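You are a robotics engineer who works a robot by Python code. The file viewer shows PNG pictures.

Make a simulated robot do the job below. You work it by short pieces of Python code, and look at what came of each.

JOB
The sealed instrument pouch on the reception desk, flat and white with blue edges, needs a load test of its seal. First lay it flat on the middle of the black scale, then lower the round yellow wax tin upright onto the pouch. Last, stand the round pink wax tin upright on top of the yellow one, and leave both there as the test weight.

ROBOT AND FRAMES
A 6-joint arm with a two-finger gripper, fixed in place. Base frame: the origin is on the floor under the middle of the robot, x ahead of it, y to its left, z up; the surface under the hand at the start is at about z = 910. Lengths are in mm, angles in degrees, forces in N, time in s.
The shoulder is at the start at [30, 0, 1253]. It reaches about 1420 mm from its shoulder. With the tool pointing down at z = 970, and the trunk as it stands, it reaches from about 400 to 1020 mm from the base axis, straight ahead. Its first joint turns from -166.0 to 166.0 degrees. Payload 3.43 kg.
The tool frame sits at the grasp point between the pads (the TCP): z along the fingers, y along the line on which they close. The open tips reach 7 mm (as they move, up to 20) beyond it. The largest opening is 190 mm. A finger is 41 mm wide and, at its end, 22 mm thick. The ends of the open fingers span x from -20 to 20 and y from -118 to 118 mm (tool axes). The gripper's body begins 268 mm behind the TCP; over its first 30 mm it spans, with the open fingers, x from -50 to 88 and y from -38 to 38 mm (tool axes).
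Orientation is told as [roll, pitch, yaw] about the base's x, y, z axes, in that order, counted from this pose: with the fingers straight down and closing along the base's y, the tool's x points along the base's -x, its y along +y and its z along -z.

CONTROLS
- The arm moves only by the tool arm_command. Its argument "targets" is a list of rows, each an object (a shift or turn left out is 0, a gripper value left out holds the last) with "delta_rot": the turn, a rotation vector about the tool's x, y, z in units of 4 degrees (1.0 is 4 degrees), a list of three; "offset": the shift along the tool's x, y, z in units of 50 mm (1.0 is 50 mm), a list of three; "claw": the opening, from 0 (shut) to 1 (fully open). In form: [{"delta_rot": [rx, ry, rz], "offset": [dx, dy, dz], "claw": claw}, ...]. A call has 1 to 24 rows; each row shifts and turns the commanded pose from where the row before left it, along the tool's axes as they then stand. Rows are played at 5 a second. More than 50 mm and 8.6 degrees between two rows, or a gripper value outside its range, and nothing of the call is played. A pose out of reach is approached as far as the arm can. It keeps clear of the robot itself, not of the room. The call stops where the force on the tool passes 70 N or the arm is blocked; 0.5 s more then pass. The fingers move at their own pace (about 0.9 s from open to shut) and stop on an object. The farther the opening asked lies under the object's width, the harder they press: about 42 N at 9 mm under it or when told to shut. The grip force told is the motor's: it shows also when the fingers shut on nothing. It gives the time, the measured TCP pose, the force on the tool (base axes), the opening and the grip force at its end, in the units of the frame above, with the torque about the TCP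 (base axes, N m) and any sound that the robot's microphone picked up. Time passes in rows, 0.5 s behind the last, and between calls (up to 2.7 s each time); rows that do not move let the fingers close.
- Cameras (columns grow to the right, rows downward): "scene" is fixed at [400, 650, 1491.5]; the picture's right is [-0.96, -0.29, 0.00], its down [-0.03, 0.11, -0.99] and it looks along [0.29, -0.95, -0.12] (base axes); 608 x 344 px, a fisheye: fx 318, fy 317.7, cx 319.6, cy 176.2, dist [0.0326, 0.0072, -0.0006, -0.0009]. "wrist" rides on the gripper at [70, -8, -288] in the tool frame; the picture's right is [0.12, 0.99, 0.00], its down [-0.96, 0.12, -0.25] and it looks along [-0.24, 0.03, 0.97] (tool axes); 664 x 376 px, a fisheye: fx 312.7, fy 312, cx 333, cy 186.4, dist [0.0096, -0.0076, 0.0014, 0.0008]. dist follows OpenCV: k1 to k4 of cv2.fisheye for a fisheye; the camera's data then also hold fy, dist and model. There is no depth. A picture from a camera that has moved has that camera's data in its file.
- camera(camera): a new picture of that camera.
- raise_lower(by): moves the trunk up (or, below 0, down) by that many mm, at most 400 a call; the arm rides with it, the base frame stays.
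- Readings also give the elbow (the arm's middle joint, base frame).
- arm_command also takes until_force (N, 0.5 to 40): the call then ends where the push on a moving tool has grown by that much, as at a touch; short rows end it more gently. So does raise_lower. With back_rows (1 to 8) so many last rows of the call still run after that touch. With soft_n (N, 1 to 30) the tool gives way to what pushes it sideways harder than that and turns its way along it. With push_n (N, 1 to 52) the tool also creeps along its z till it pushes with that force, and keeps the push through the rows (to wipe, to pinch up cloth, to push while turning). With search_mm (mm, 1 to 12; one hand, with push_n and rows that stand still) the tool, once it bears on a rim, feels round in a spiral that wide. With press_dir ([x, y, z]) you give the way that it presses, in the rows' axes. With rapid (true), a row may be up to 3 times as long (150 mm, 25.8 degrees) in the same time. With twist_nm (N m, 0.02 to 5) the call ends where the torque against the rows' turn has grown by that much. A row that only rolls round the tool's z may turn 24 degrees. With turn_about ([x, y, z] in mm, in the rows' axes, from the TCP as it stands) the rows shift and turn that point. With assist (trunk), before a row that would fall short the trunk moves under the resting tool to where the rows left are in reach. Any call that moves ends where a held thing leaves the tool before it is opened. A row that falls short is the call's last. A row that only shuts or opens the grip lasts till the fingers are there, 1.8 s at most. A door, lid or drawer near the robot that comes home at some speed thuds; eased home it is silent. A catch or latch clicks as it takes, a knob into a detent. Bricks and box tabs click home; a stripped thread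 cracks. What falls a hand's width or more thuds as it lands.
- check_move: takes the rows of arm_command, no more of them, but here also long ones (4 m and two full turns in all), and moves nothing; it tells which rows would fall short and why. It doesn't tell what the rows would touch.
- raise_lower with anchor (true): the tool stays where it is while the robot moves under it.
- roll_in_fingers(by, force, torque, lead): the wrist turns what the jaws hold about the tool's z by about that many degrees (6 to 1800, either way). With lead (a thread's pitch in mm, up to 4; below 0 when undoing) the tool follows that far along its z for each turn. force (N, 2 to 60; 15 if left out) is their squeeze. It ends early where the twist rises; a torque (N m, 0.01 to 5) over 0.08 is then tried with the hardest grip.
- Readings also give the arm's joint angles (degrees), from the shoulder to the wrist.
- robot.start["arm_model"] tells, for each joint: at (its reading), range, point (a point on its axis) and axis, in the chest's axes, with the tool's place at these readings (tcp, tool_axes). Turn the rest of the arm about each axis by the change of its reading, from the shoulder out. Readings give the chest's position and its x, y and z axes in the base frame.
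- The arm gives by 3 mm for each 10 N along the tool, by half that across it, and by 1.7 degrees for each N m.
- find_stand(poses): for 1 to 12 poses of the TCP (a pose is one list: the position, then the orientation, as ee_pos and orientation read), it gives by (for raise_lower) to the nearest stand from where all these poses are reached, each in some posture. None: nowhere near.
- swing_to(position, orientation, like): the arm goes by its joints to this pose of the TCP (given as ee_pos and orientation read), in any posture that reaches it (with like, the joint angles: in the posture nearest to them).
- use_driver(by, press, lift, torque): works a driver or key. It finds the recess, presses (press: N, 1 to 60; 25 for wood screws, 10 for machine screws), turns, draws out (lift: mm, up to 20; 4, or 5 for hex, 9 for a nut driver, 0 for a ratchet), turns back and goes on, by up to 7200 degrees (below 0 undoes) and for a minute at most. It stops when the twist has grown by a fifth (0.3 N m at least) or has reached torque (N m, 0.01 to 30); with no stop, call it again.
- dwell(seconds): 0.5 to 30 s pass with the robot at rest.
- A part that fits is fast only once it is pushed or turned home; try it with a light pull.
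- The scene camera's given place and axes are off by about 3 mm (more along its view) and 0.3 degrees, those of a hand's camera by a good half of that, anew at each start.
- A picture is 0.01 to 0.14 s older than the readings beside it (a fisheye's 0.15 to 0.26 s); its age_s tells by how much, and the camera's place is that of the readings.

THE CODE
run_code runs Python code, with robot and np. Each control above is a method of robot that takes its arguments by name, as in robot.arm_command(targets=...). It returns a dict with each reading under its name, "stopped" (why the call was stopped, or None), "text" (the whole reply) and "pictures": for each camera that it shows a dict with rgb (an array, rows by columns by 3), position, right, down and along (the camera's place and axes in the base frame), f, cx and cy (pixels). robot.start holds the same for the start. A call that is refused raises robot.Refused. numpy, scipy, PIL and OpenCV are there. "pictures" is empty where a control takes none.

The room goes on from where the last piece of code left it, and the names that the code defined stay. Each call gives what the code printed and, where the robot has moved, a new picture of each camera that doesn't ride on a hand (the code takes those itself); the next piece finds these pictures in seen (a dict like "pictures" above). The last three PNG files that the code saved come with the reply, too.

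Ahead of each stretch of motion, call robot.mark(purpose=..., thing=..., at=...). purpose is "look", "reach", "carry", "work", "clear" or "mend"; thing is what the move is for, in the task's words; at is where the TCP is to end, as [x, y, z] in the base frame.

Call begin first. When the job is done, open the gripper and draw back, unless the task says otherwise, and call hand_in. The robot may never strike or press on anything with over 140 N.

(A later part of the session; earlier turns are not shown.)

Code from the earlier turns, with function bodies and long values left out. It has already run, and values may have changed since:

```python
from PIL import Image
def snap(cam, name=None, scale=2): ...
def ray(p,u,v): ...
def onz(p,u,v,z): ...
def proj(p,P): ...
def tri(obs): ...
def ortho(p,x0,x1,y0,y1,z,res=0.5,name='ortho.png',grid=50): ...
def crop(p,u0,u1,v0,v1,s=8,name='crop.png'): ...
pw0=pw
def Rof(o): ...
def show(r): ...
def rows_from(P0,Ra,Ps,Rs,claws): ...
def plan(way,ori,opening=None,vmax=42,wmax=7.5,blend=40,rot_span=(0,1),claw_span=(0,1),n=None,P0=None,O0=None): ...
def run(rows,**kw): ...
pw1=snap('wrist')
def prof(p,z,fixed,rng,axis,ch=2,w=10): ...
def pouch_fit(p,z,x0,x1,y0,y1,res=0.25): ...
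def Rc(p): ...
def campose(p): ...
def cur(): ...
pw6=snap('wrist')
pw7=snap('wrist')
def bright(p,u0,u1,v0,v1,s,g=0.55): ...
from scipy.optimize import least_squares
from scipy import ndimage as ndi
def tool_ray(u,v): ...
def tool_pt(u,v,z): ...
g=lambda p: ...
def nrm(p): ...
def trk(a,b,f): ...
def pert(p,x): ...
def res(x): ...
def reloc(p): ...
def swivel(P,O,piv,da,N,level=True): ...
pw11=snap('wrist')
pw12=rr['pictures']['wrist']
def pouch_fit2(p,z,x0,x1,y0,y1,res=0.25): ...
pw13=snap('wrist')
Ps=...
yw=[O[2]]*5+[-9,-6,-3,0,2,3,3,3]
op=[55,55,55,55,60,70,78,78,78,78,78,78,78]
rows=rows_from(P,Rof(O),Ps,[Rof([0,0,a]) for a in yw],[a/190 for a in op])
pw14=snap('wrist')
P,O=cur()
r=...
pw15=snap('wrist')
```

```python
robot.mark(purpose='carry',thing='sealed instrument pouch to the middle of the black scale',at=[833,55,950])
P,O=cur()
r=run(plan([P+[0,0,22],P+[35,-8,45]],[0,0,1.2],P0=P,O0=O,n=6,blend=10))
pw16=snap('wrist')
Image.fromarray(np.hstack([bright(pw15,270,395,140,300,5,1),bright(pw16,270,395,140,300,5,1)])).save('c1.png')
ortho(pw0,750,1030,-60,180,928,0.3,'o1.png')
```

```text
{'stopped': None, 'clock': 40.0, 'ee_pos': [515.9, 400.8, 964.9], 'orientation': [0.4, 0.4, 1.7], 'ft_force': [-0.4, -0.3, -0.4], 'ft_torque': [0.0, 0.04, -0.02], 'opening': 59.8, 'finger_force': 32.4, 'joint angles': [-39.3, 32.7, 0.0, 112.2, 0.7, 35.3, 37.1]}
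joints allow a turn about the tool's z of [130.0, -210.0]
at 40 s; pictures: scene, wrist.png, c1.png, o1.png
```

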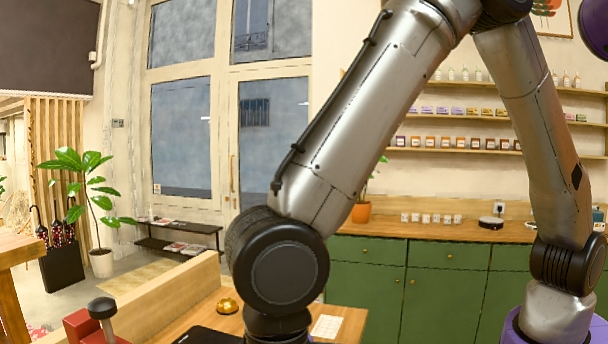

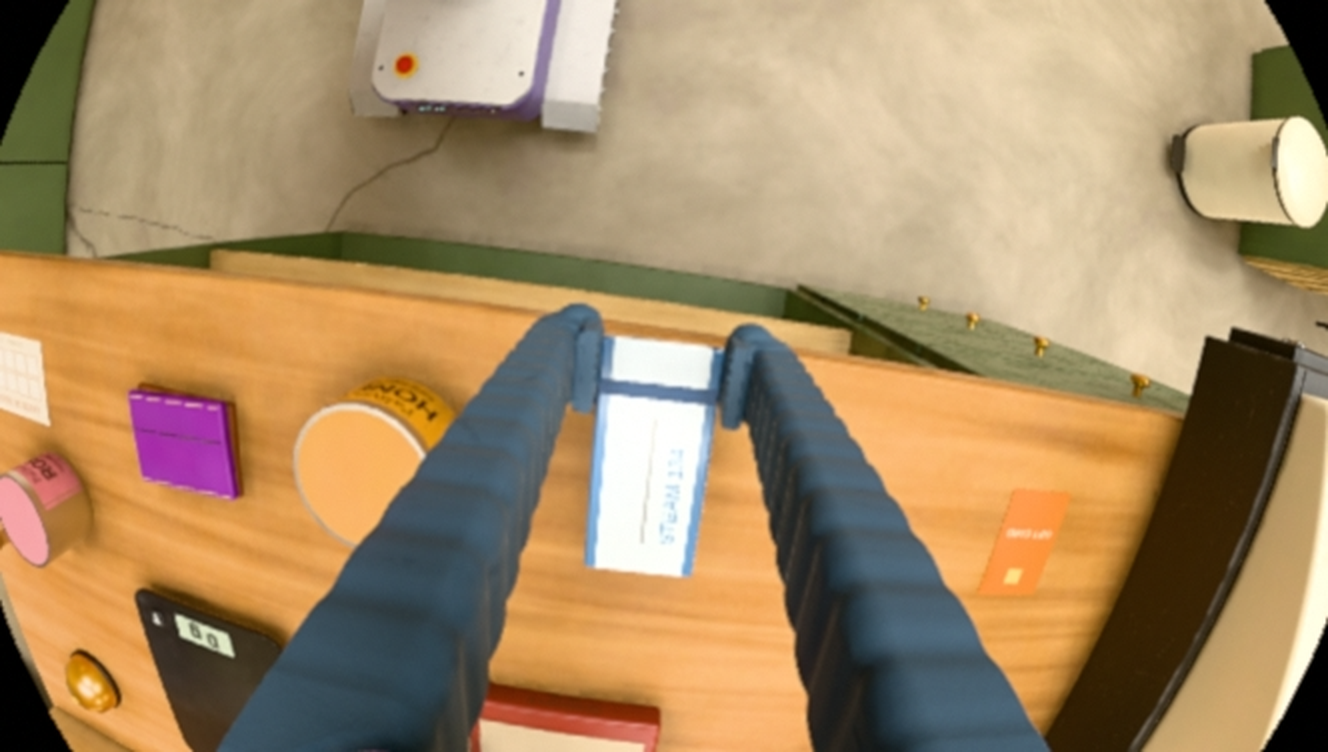

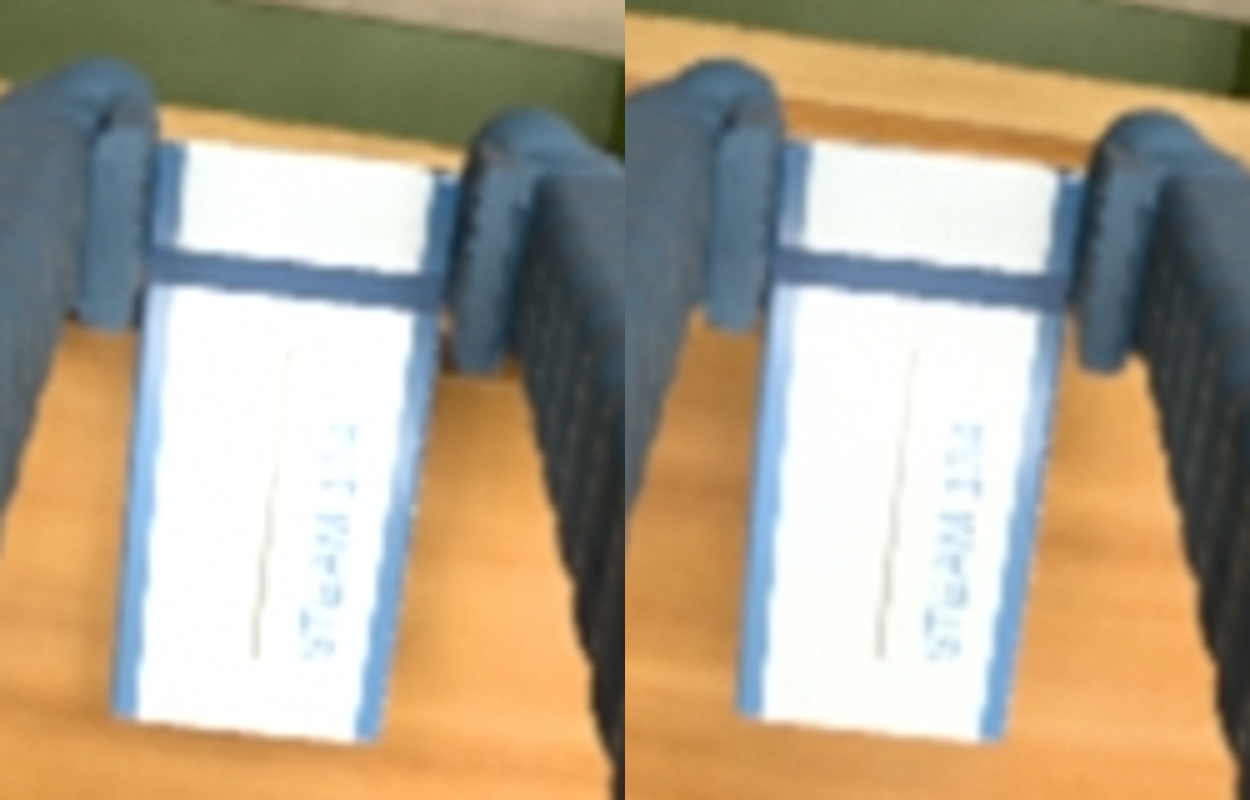

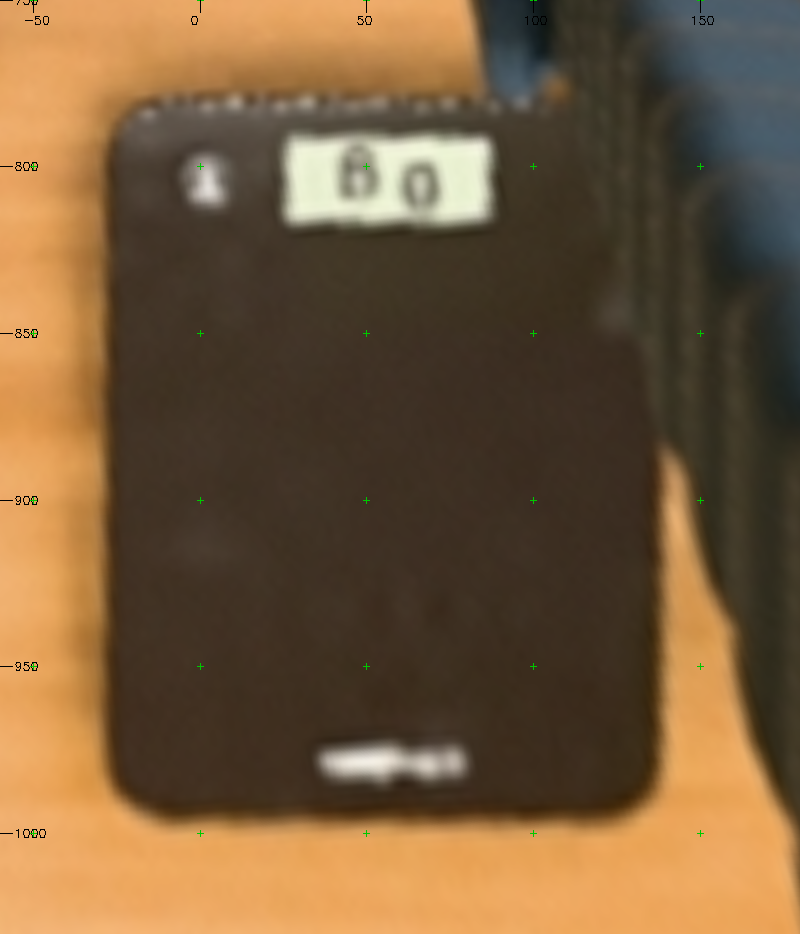

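```python
print('display',tri([(pw0,812/2-.25,471/2-.25),(pw16,205/2-.25,635/2-.25),(pw14,182/2-.25,672/2-.25)]))
print('button',tri([(pw0,754/2-.25,466/2-.25),(pw16,158/2-.25,620/2-.25),(pw14,135/2-.25,654/2-.25),(pw15,136/2-.25,671/2-.25)]))
print('printer top corner',tri([(pw6,186/2,0/2),(pw11,86/2,416/2)]),tri([(pw6,158/2,139/2),(pw11,152/2,521/2),(pw0,1052/2,528/2)]))
def rim_pts(p,c,R,z,ch=2,w=8,thr=25):
    out=[]
    img=p['rgb'].astype(np.float32)[...,ch]
    for a in np.linspace(0,2*np.pi,72,endpoint=False):
        rr=np.arange(R-w,R+w,0.25)
        uv=proj(p,np.stack([c[0]+rr*np.cos(a),c[1]+rr*np.sin(a),np.full(len(rr),z)],-1))
        if uv[:,1].min()<2 or uv[:,1].max()>373 or uv[:,0].min()<2: continue
        v=ndi.map_coordinates(img,[uv[:,1],uv[:,0]],order=1);v=ndi.gaussian_filter1d(v,2)
        k=np.argmax(v)
        if v[k]-max(v[0],v[-1])>thr: out.append(uv[k])
    return np.array(out)
def fit_rim(views,x0,ch=2,fixz=None,thr=25,verbose=True):
    x=np.array(x0,float)
    for w in (12,7,5):
        pts=[rim_pts(p,x[:2],x[3],x[2],ch,w,thr) for p in views]
        def f(x):
            z=x[2] if fixz is None else fixz
            return np.concatenate([[np.linalg.norm(onz(p,u,v,z)[:2]-x[:2])-x[3] for u,v in q] for p,q in zip(views,pts)]+[[0 if fixz is None else x[2]-fixz]])
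        ss=least_squares(f,x,loss='soft_l1');x=ss.x
    if verbose: print([len(q) for q in pts],np.round(x,1),np.round(np.std(ss.fun),2))
    return x
fit_rim([pw0,pw1,pw6,pw7],[601,249,967,42])
for p in (pw0,pw1,pw6,pw7,pw13,pw14,pw16): fit_rim([p],[601,249,967,42],fixz=967,thr=12)
```

```text
display (array([805.58775145,  57.02426087, 924.37572731]), [array([-0.04,  0.06]), array([ 0.24, -0.67]), array([-0.19,  0.64])])
button (array([805.45671676,   2.62724534, 928.8568795 ]), [array([0.25, 0.76]), array([-0.33, -1.18]), array([-0.45,  0.22]), array([0.61, 0.19])])
printer top corner (array([ 775.70465508,  239.90239209, 1017.76183152]), [array([ 5.1 , -6.66]), array([0.97, 6.93])]) (array([821.29243975, 295.11682504, 985.24655763]), [array([ 0.37, -6.84]), array([3.11, 5.16]), array([ 0.07, -0.71])])
[72, 33, 39, 37] [601.8 248.5 968.4  42.2] 0.65
[72] [601.3 249.4 967.   42.2] 0.23
[33] [601.  247.3 967.   42.8] 0.13
[39] [603.4 247.9 967.   42.6] 0.12
[37] [602.2 247.9 967.   42.9] 0.11
[39] [601.4 243.7 967.   42.4] 0.25
[28] [599.7 246.2 967.   41.4] 0.28
[47] [602.4 245.6 967.   42.3] 0.24
at 40 s; pictures: none, as the robot has not moved
```

```python
rows=plan([[522,388,1032],[690,140,1035],[830,59,1020],[835,57,975]],[0,4.5,0],blend=55,vmax=36,rot_span=(0.3,1))+[{}]
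print(len(rows),robot.check_move(targets=rows)['text'])
r=run(rows)
pw17=snap('wrist')
ortho(pw17,750,1030,-60,180,926,0.3,'o1.png')
print(campose(pw17))
ps17=robot.camera(camera='scene')['pictures']['scene'];crop(ps17,140,340,270,344,6,'c2.png')
```

```text
19 every row is in reach
{'stopped': None, 'clock': 44.0, 'ee_pos': [832.9, 55.1, 979.0], 'orientation': [-0.5, 4.5, -0.1], 'ft_force': [0.7, 0.0, -0.8], 'ft_torque': [0.0, -0.04, 0.01], 'opening': 59.8, 'finger_force': 32.4, 'joint angles': [-4.0, 48.2, 0.0, 76.1, -0.1, 60.2, 4.2]}
joints allow a turn about the tool's z of [160.0, -170.0]
(array([833.07555299,  54.70516684, 977.96115389]), array([-0.55704747,  4.46430576, -0.11426782]))
at 44 s; pictures: scene, wrist.png, o1.png, c2.png
```

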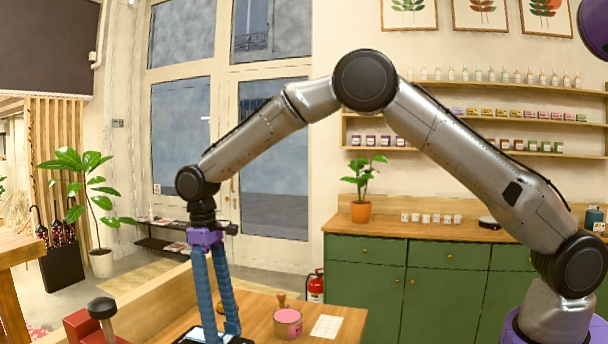

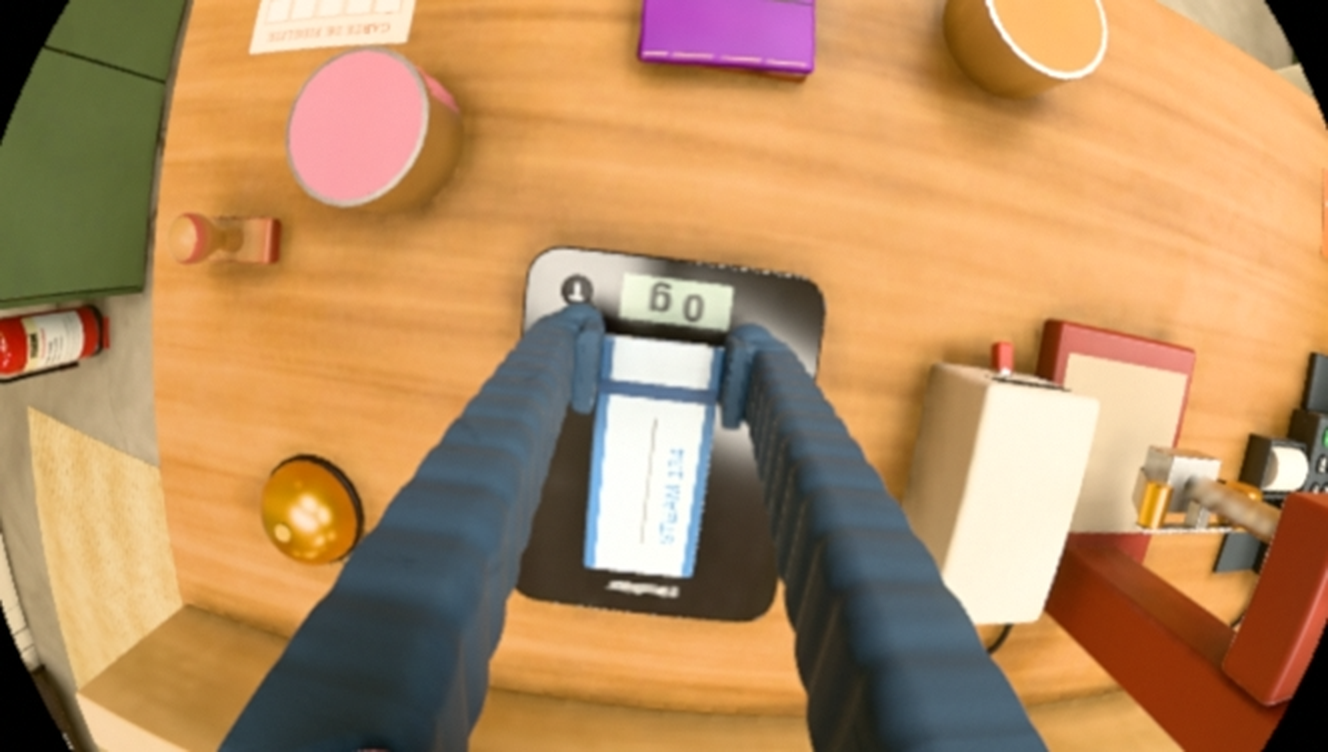

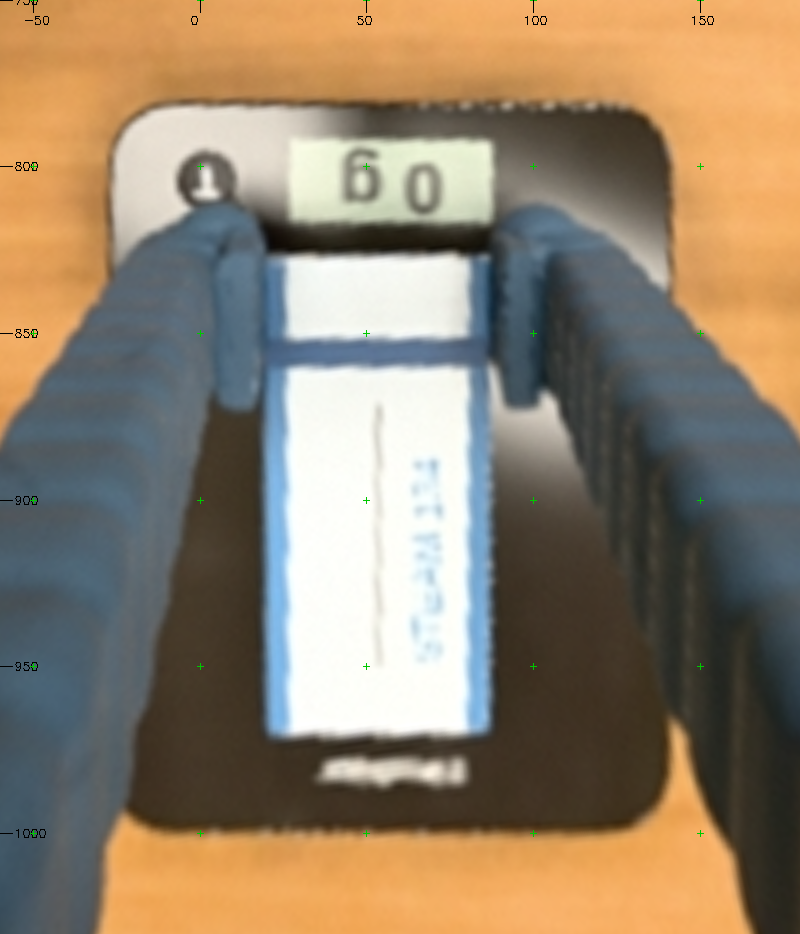

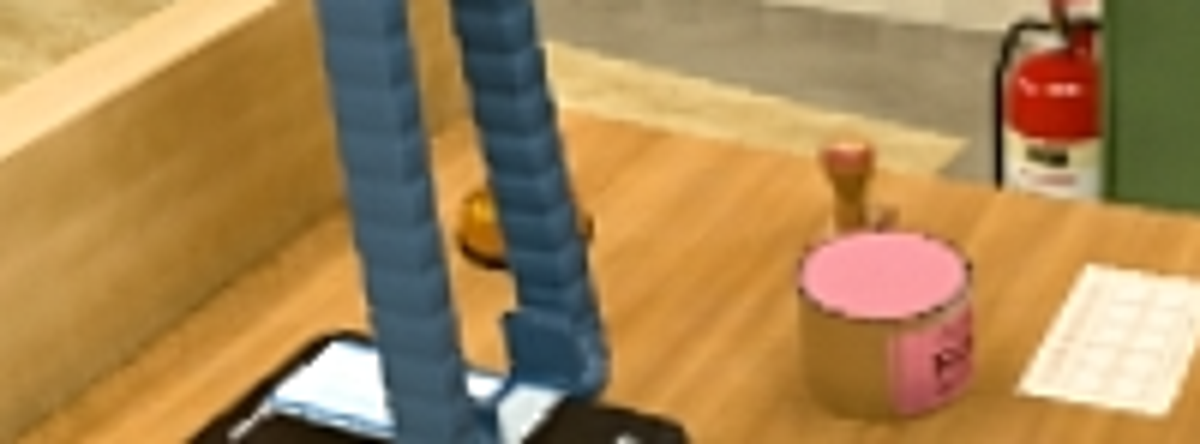

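```python
P,O=cur()
dz=np.cumsum([3,5,5,4,3,2]+[1.2]*13)
fr=np.clip(dz/17,0,1)
Ps=[P+np.array([3.3*a,4.4*a,-d]) for a,d in zip(fr,dz)]
Rs=[Rof(O+(np.array([0,4.4,0])-O)*a) for a in fr]
robot.mark(purpose='carry',thing='sealed instrument pouch onto the middle of the black scale',at=[836,59,949])
r=run(rows_from(P,Rof(O),Ps,Rs,[None]*len(Ps)),until_force=2.5)
pw18=snap('wrist')
ortho(pw18,750,1030,-60,180,927,0.3,'o1.png')
print(campose(pw18))
ps18=robot.camera(camera='scene')['pictures']['scene'];crop(ps18,140,340,270,344,6,'c2.png')
```

```text
{'stopped': "stopped in row 14: the force on the tool changed by as much as was asked; the commanded pose now lies on the row's line, as far along as the tool got", 'clock': 47.3, 'ee_pos': [836.8, 60.7, 948.5], 'orientation': [0.2, 4.3, -0.1], 'ft_force': [-0.5, -0.5, -0.2], 'ft_torque': [0.0, -0.03, -0.02], 'opening': 59.8, 'finger_force': 32.1, 'joint angles': [-4.0, 50.0, 0.0, 76.4, 0.6, 57.7, 3.8]}
joints allow a turn about the tool's z of [160.0, -170.0]
stopped in row 14 the force on the tool changed by as much as was asked; the commanded pose now lies on the row's line, as far along as the tool got
(array([836.17731658,  58.731029  , 947.54703312]), array([0.1509386 , 4.22559894, 0.08533237]))
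at 47 s; pictures: scene, wrist.png, o1.png, c2.png
```

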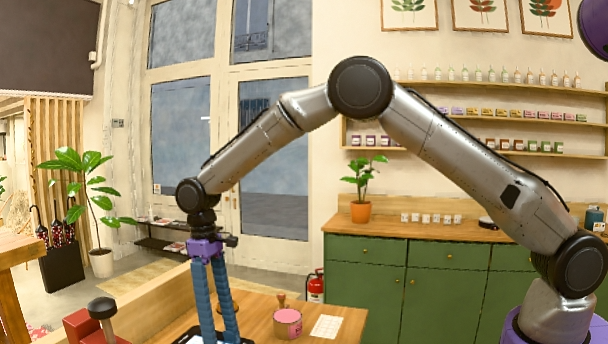

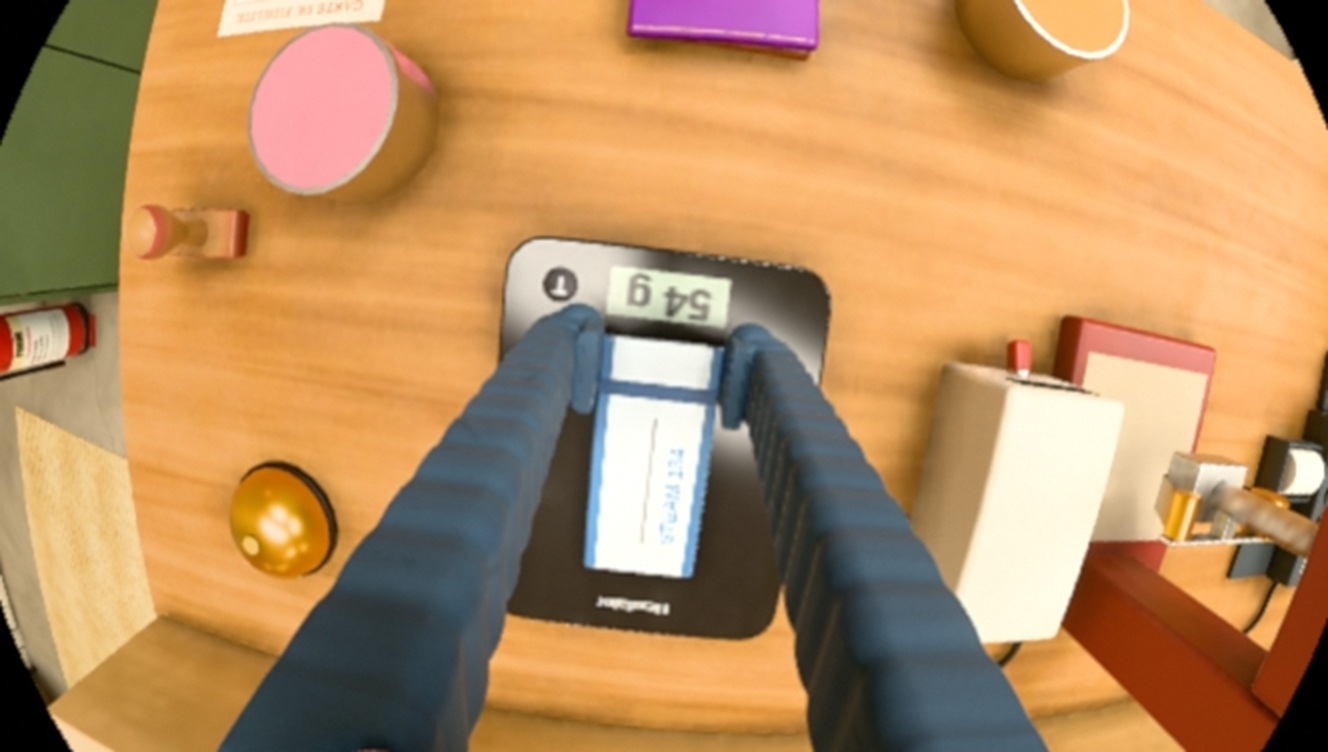

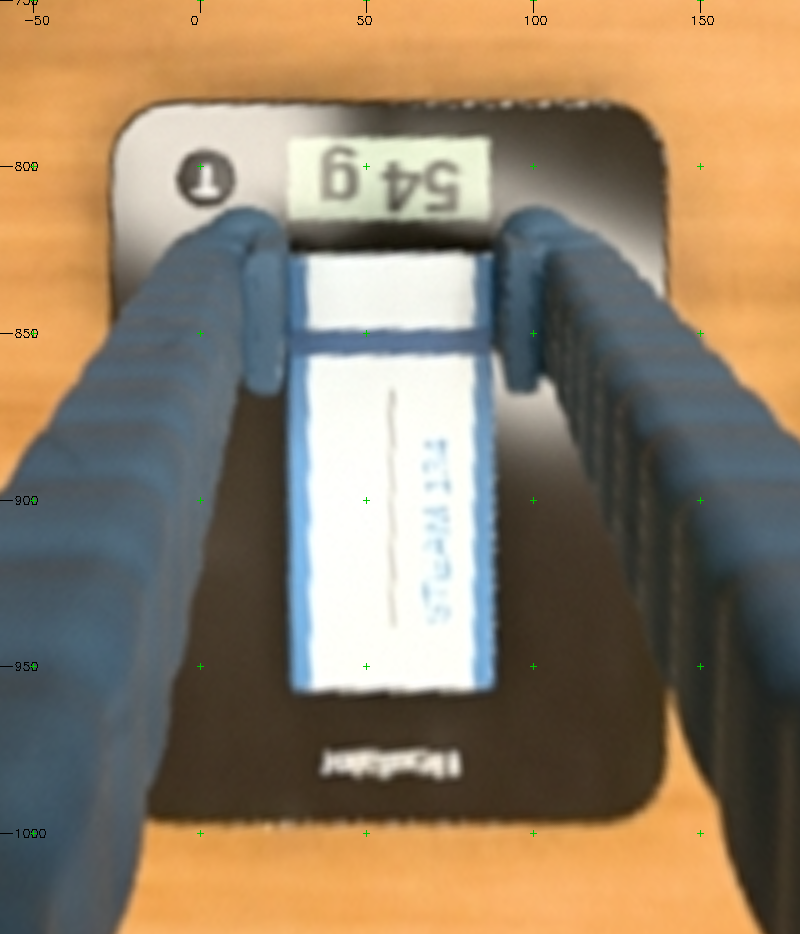

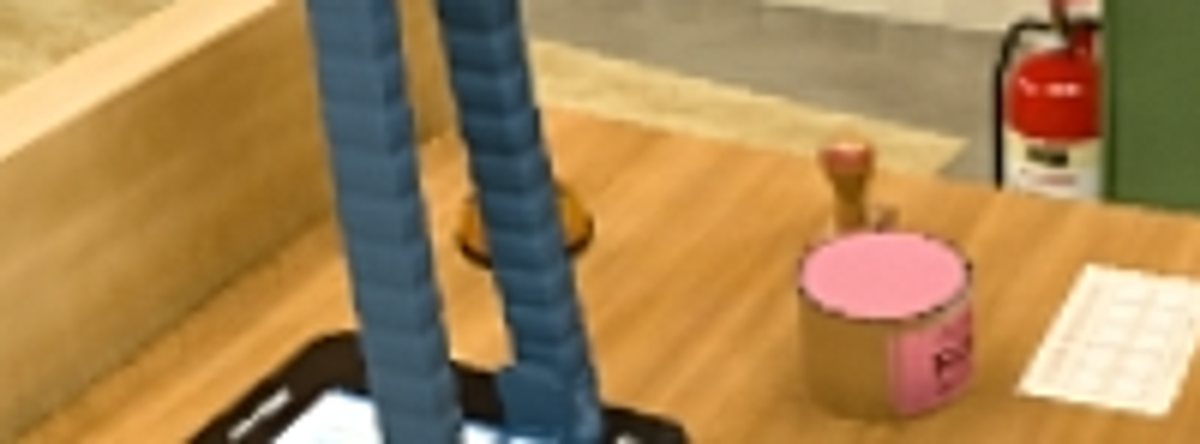

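```python
robot.mark(purpose='clear',thing='sealed instrument pouch',at=[836,59,948])
r=run([{'claw':a/190} for a in (56,60,64,70,76,76)])
pw19=snap('wrist')
ortho(pw19,750,1030,-60,180,927,0.3,'o1.png')
print(campose(pw19),pouch_fit2(pw19,929,820,970,10,105))
```

```text
{'stopped': None, 'clock': 49.3, 'ee_pos': [837.3, 60.7, 948.4], 'orientation': [0.2, 4.1, -0.2], 'ft_force': [-0.5, 0.3, 1.1], 'ft_torque': [0.02, -0.01, 0.02], 'opening': 76.4, 'finger_force': 0.1, 'joint angles': [-4.0, 50.0, 0.0, 76.6, 0.7, 57.5, 3.7]}
mean force [-0.04, -0.16, 0.07]
joints allow a turn about the tool's z of [160.0, -170.0]
(array([836.60022893,  57.43195611, 947.10873552]), array([ 0.12719065,  4.14891045, -0.1255522 ])) [ 8.901e+02  6.530e+01  1.315e+02  7.840e+01 -7.000e-01]
at 49 s; pictures: scene, wrist.png, o1.png
```

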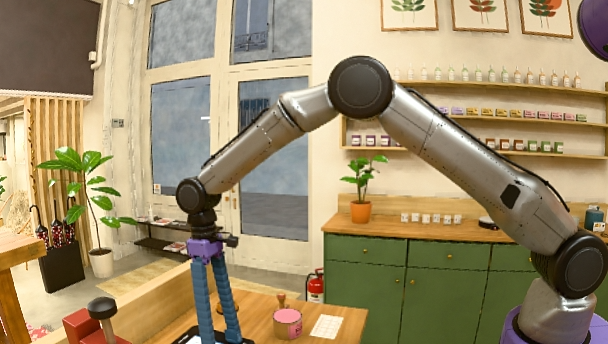

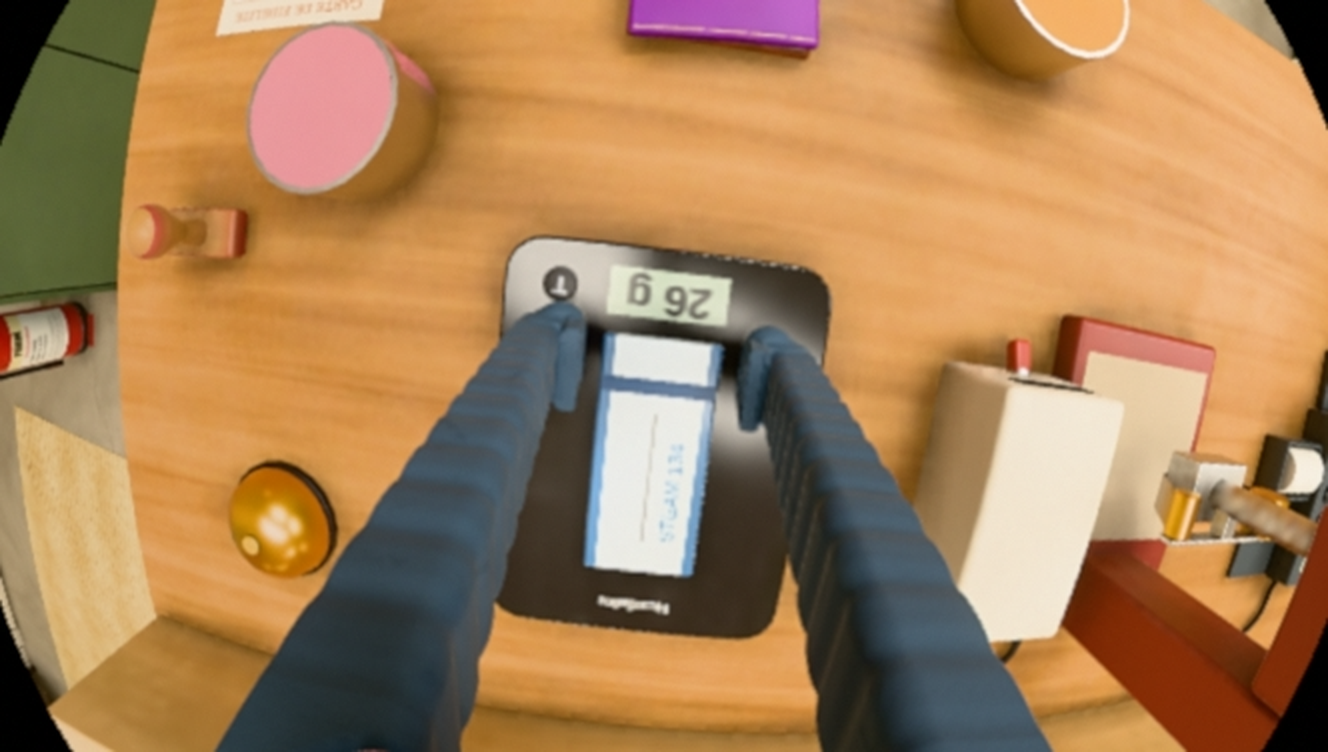

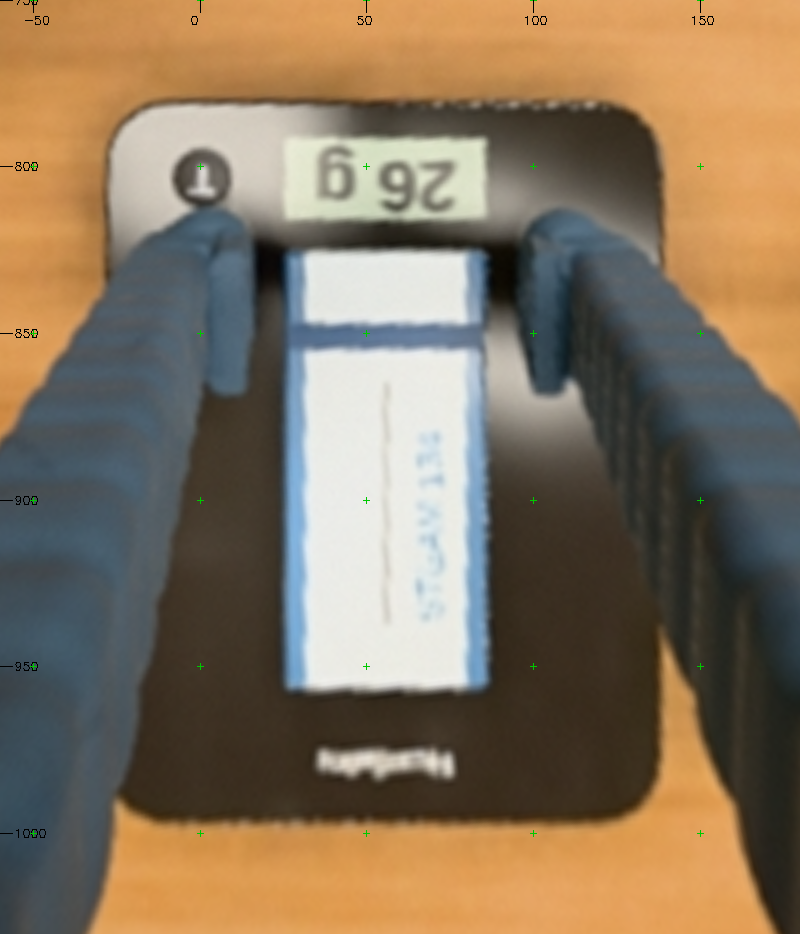

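```python
P,O=cur()
robot.mark(purpose='reach',thing='round yellow wax tin',at=[602,249,948])
rows=plan([P+[-3,0,70],[615,238,1045],[602,249,1008]],[0,0,0],opening=125,P0=P,O0=O,blend=45,vmax=40,rot_span=(0.1,0.8),claw_span=(0.12,0.6))+[{}]
print(len(rows),robot.check_move(targets=rows)['text'])
r=run(rows)
pw20=snap('wrist')
ortho(pw20,500,720,120,380,968,0.3,'o1.png')
print(campose(pw20));fit_rim([pw20],[601,247,968,42],fixz=968,thr=12)
fit_rim([pw20,pw16,pw17,pw0],[601,247,968,42],thr=12)
```

```text
13 every row is in reach
{'stopped': None, 'clock': 52.1, 'ee_pos': [602.4, 249.6, 1011.1], 'orientation': [0.0, 0.4, -0.2], 'ft_force': [0.3, 0.3, 0.7], 'ft_torque': [0.0, 0.02, 0.0], 'opening': 125.1, 'finger_force': 0.1, 'joint angles': [-23.5, 29.0, 0.0, 111.4, 0.2, 39.9, 23.5]}
joints allow a turn about the tool's z of [150.0, -190.0]
(array([ 601.87701217,  249.18609608, 1009.97548517]), array([-0.05838744,  0.34520029, -0.10105613]))
[72] [600.5 248.2 968.   42.4] 0.14
[72, 47, 37, 72] [600.7 247.7 970.   42. ] 0.52
at 52 s; pictures: scene, wrist.png, o1.png
```

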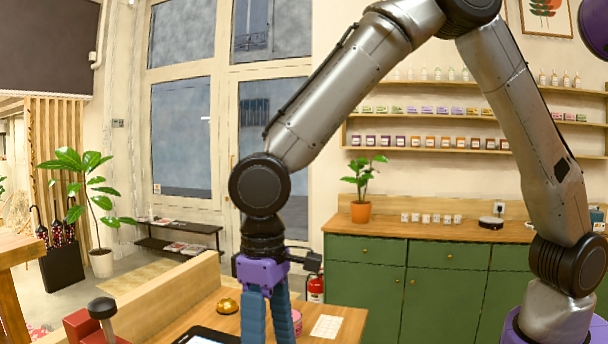

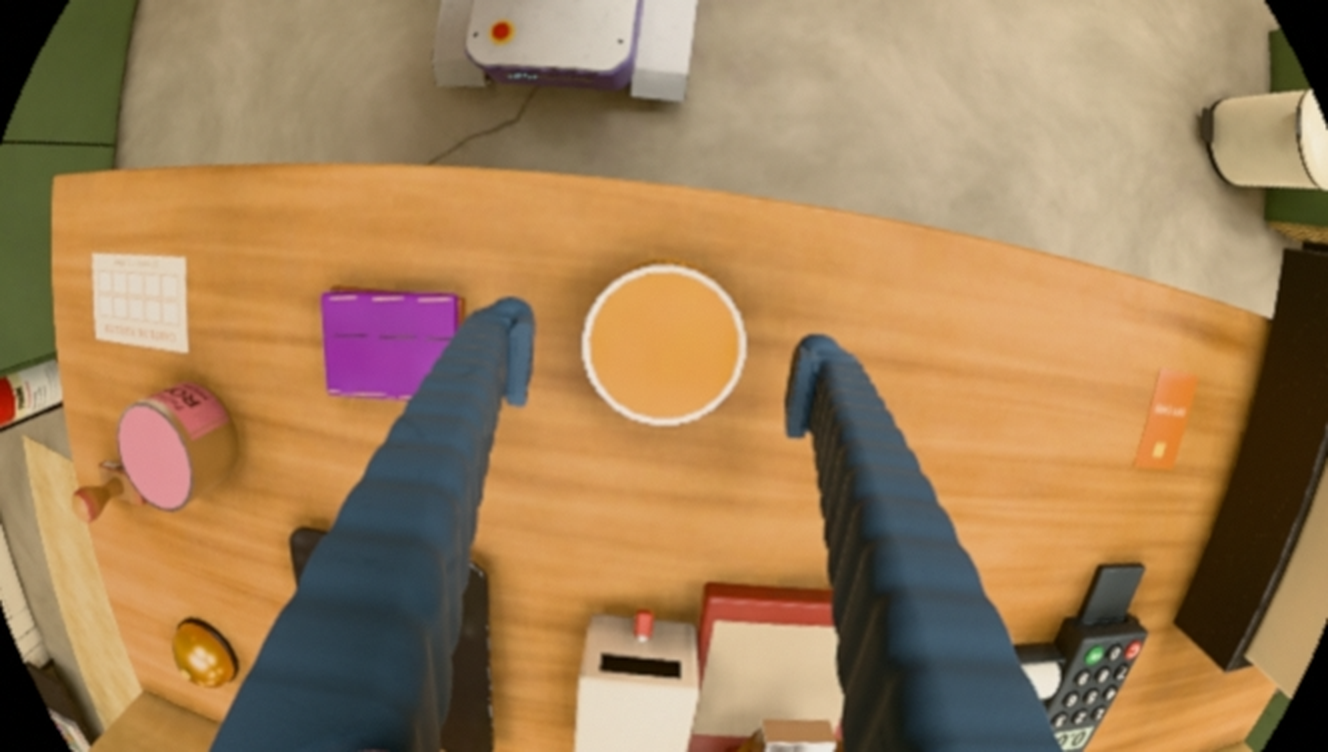

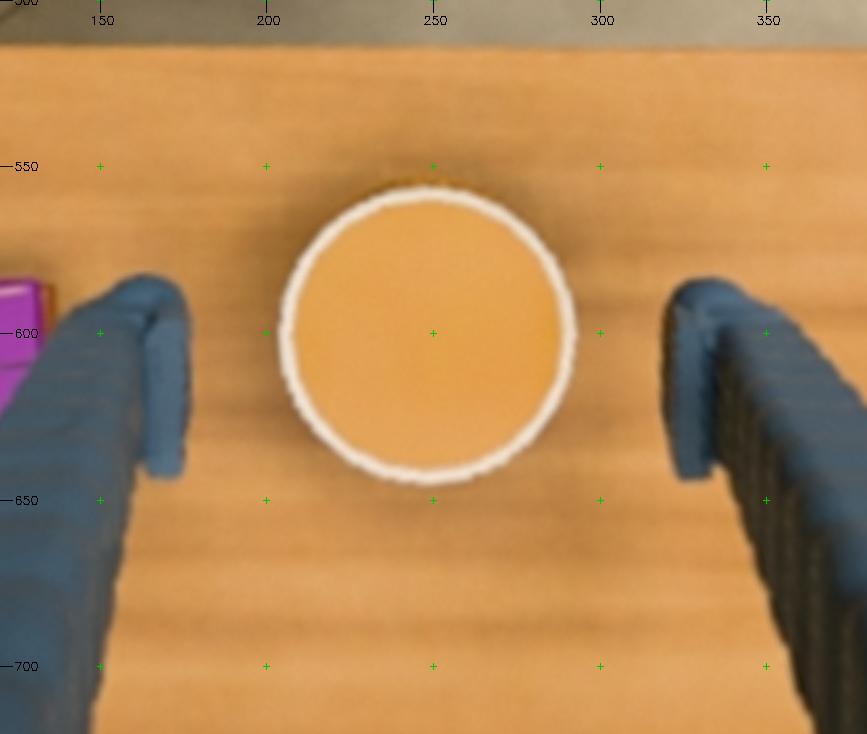

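```python
P,O=cur()
r=run(plan([P+[-1.3,0.8,-58.5]],[0,0,0],opening=108,P0=P,O0=O,vmax=20,claw_span=(0.4,1))+[{}])
pw21=robot.camera(camera='wrist')['pictures']['wrist']
c=fit_rim([pw21],[600.5,248.2,969,42.3],fixz=969,thr=12);Pc,Oc=campose(pw21);print(Pc,Oc)
if r['stopped'] is None and np.hypot(c[0]-Pc[0],c[1]-(Pc[1]-2))<4 and abs(c[3]-42.3)<1:
    r=run([{'claw':a/190} for a in (99,92,87,82,77,77,77)])
pw22=snap('wrist')
ortho(pw22,500,720,120,380,969,0.3,'o1.png')
print(campose(pw22));fit_rim([pw22],[600.5,248.2,969,42.3],fixz=969,thr=12)
```

```text
{'stopped': None, 'clock': 54.2, 'ee_pos': [601.8, 250.7, 952.1], 'orientation': [0.3, 0.0, 0.2], 'ft_force': [0.8, 0.6, 0.3], 'ft_torque': [-0.02, 0.02, 0.0], 'opening': 106.7, 'finger_force': 0.1, 'joint angles': [-23.6, 33.2, 0.0, 113.7, 0.4, 32.9, 23.1]}
joints allow a turn about the tool's z of [150.0, -190.0]
[72] [601.3 246.8 969.   42.4] 0.11
[601.41914077 249.37156455 950.9584507 ] [ 0.16022437 -0.11002607  0.21624902]
{'stopped': None, 'clock': 56.6, 'ee_pos': [602.0, 250.2, 952.1], 'orientation': [0.2, -0.4, 0.2], 'ft_force': [0.0, 0.2, 0.6], 'ft_torque': [-0.03, -0.01, 0.01], 'opening': 91.2, 'finger_force': 40.0, 'joint angles': [-23.7, 33.1, 0.0, 114.0, 0.2, 32.4, 23.3]}
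mean force [0.01, -0.16, 0.05]
joints allow a turn about the tool's z of [150.0, -190.0]
(array([601.44779192, 248.67388862, 950.9686985 ]), array([ 0.16724653, -0.35889493,  0.34584942]))
[72] [601.2 246.6 969.   42.4] 0.12
at 57 s; pictures: scene, wrist.png, o1.png
```

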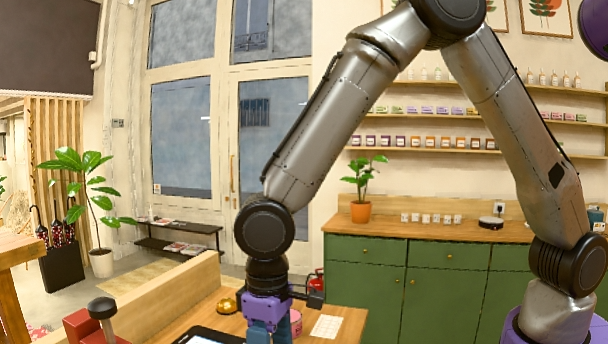

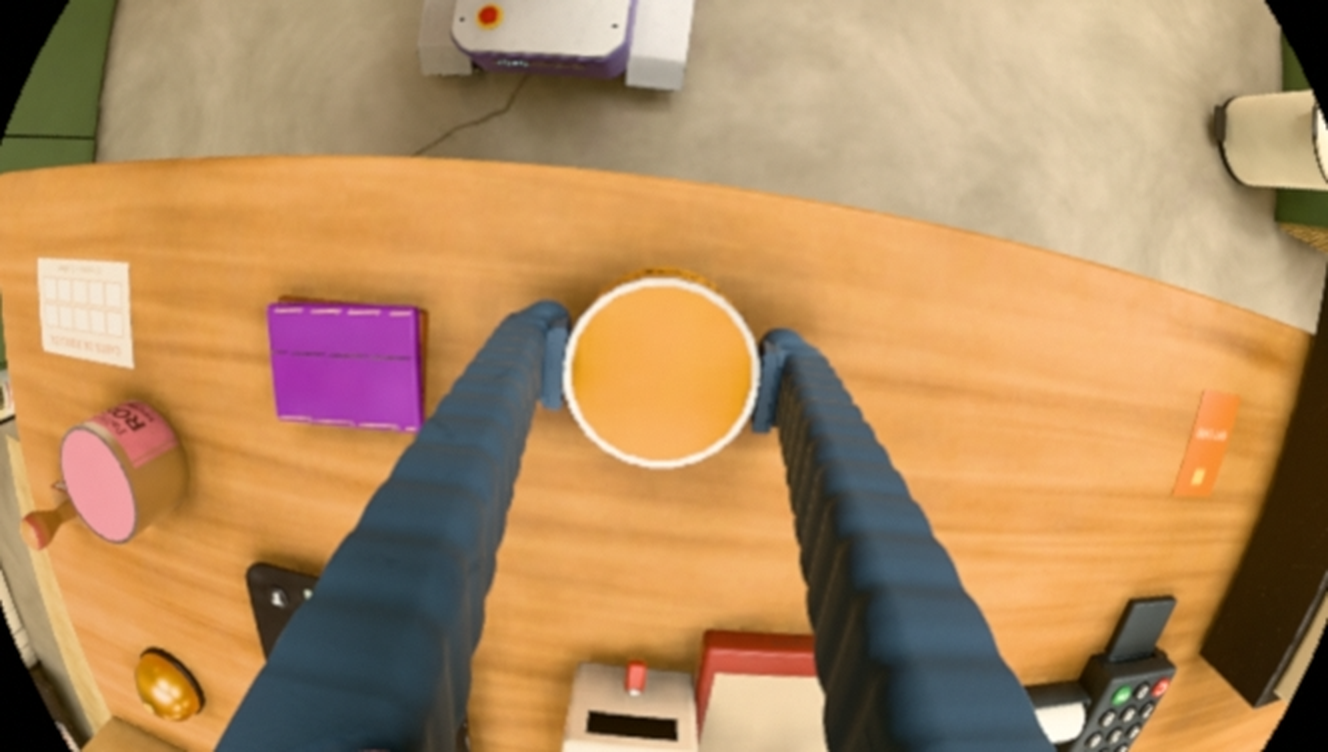

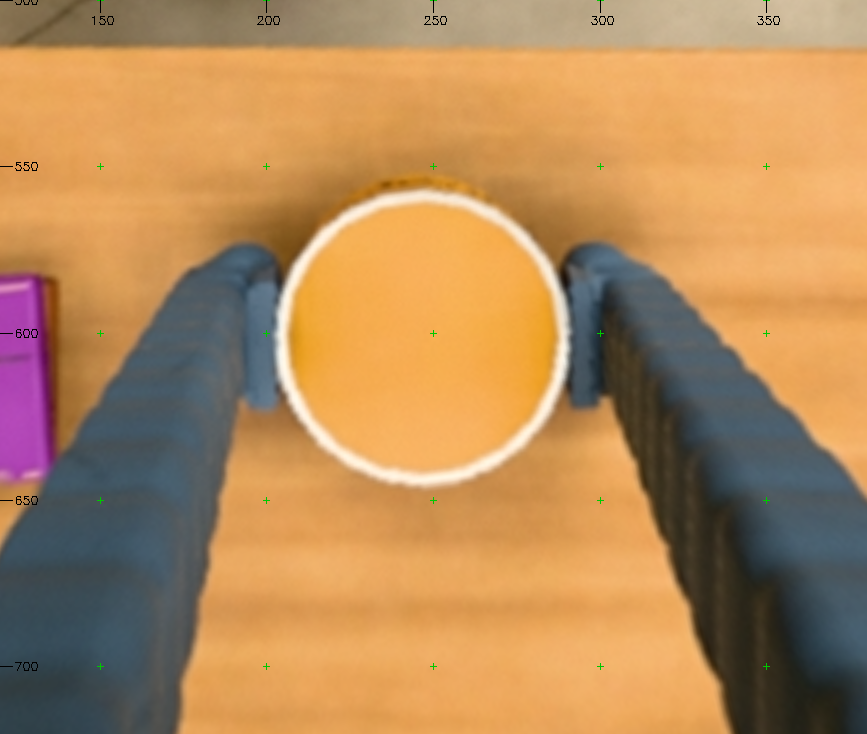

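```python
P,O=cur();Ogrip=O.copy()
robot.mark(purpose='carry',thing='round yellow wax tin onto the pouch',at=[890,58,973])
rows=plan([P+[0,0,72],[750,115,1030],[886,60,1025],[890,58,995]],[O[0],O[1],0],P0=P,O0=O,blend=45,vmax=34)+[{},{}]
print(len(rows),robot.check_move(targets=rows)['text'])
r=run(rows)
pw23=snap('wrist')
ortho(pw23,750,1030,-60,180,927,0.3,'o1.png')
Pc,Oc=campose(pw23);print(Pc,Oc);fit_rim([pw23],[Pc[0],Pc[1]-2,Pc[2]+18,42.3],fixz=Pc[2]+18,thr=12)
ps23=robot.camera(camera='scene')['pictures']['scene'];crop(ps23,140,340,270,344,6,'c2.png')
```

```text
18 every row is in reach
{'stopped': None, 'clock': 60.3, 'ee_pos': [889.4, 58.3, 994.0], 'orientation': [0.2, -0.3, 0.2], 'ft_force': [0.3, 0.0, -3.3], 'ft_torque': [-0.01, 0.0, -0.02], 'opening': 91.2, 'finger_force': 39.5, 'joint angles': [-3.8, 49.6, 0.0, 70.5, 0.3, 59.6, 3.4]}
mean force [0.46, 0.02, -3.49]
joints allow a turn about the tool's z of [160.0, -170.0]
[890.11819237  57.02444165 994.59117032] [ 0.20847067 -0.37168585  0.30035269]
[72] [ 889.8   55.  1012.6   42.5] 0.12
at 60 s; pictures: scene, wrist.png, o1.png, c2.png
```

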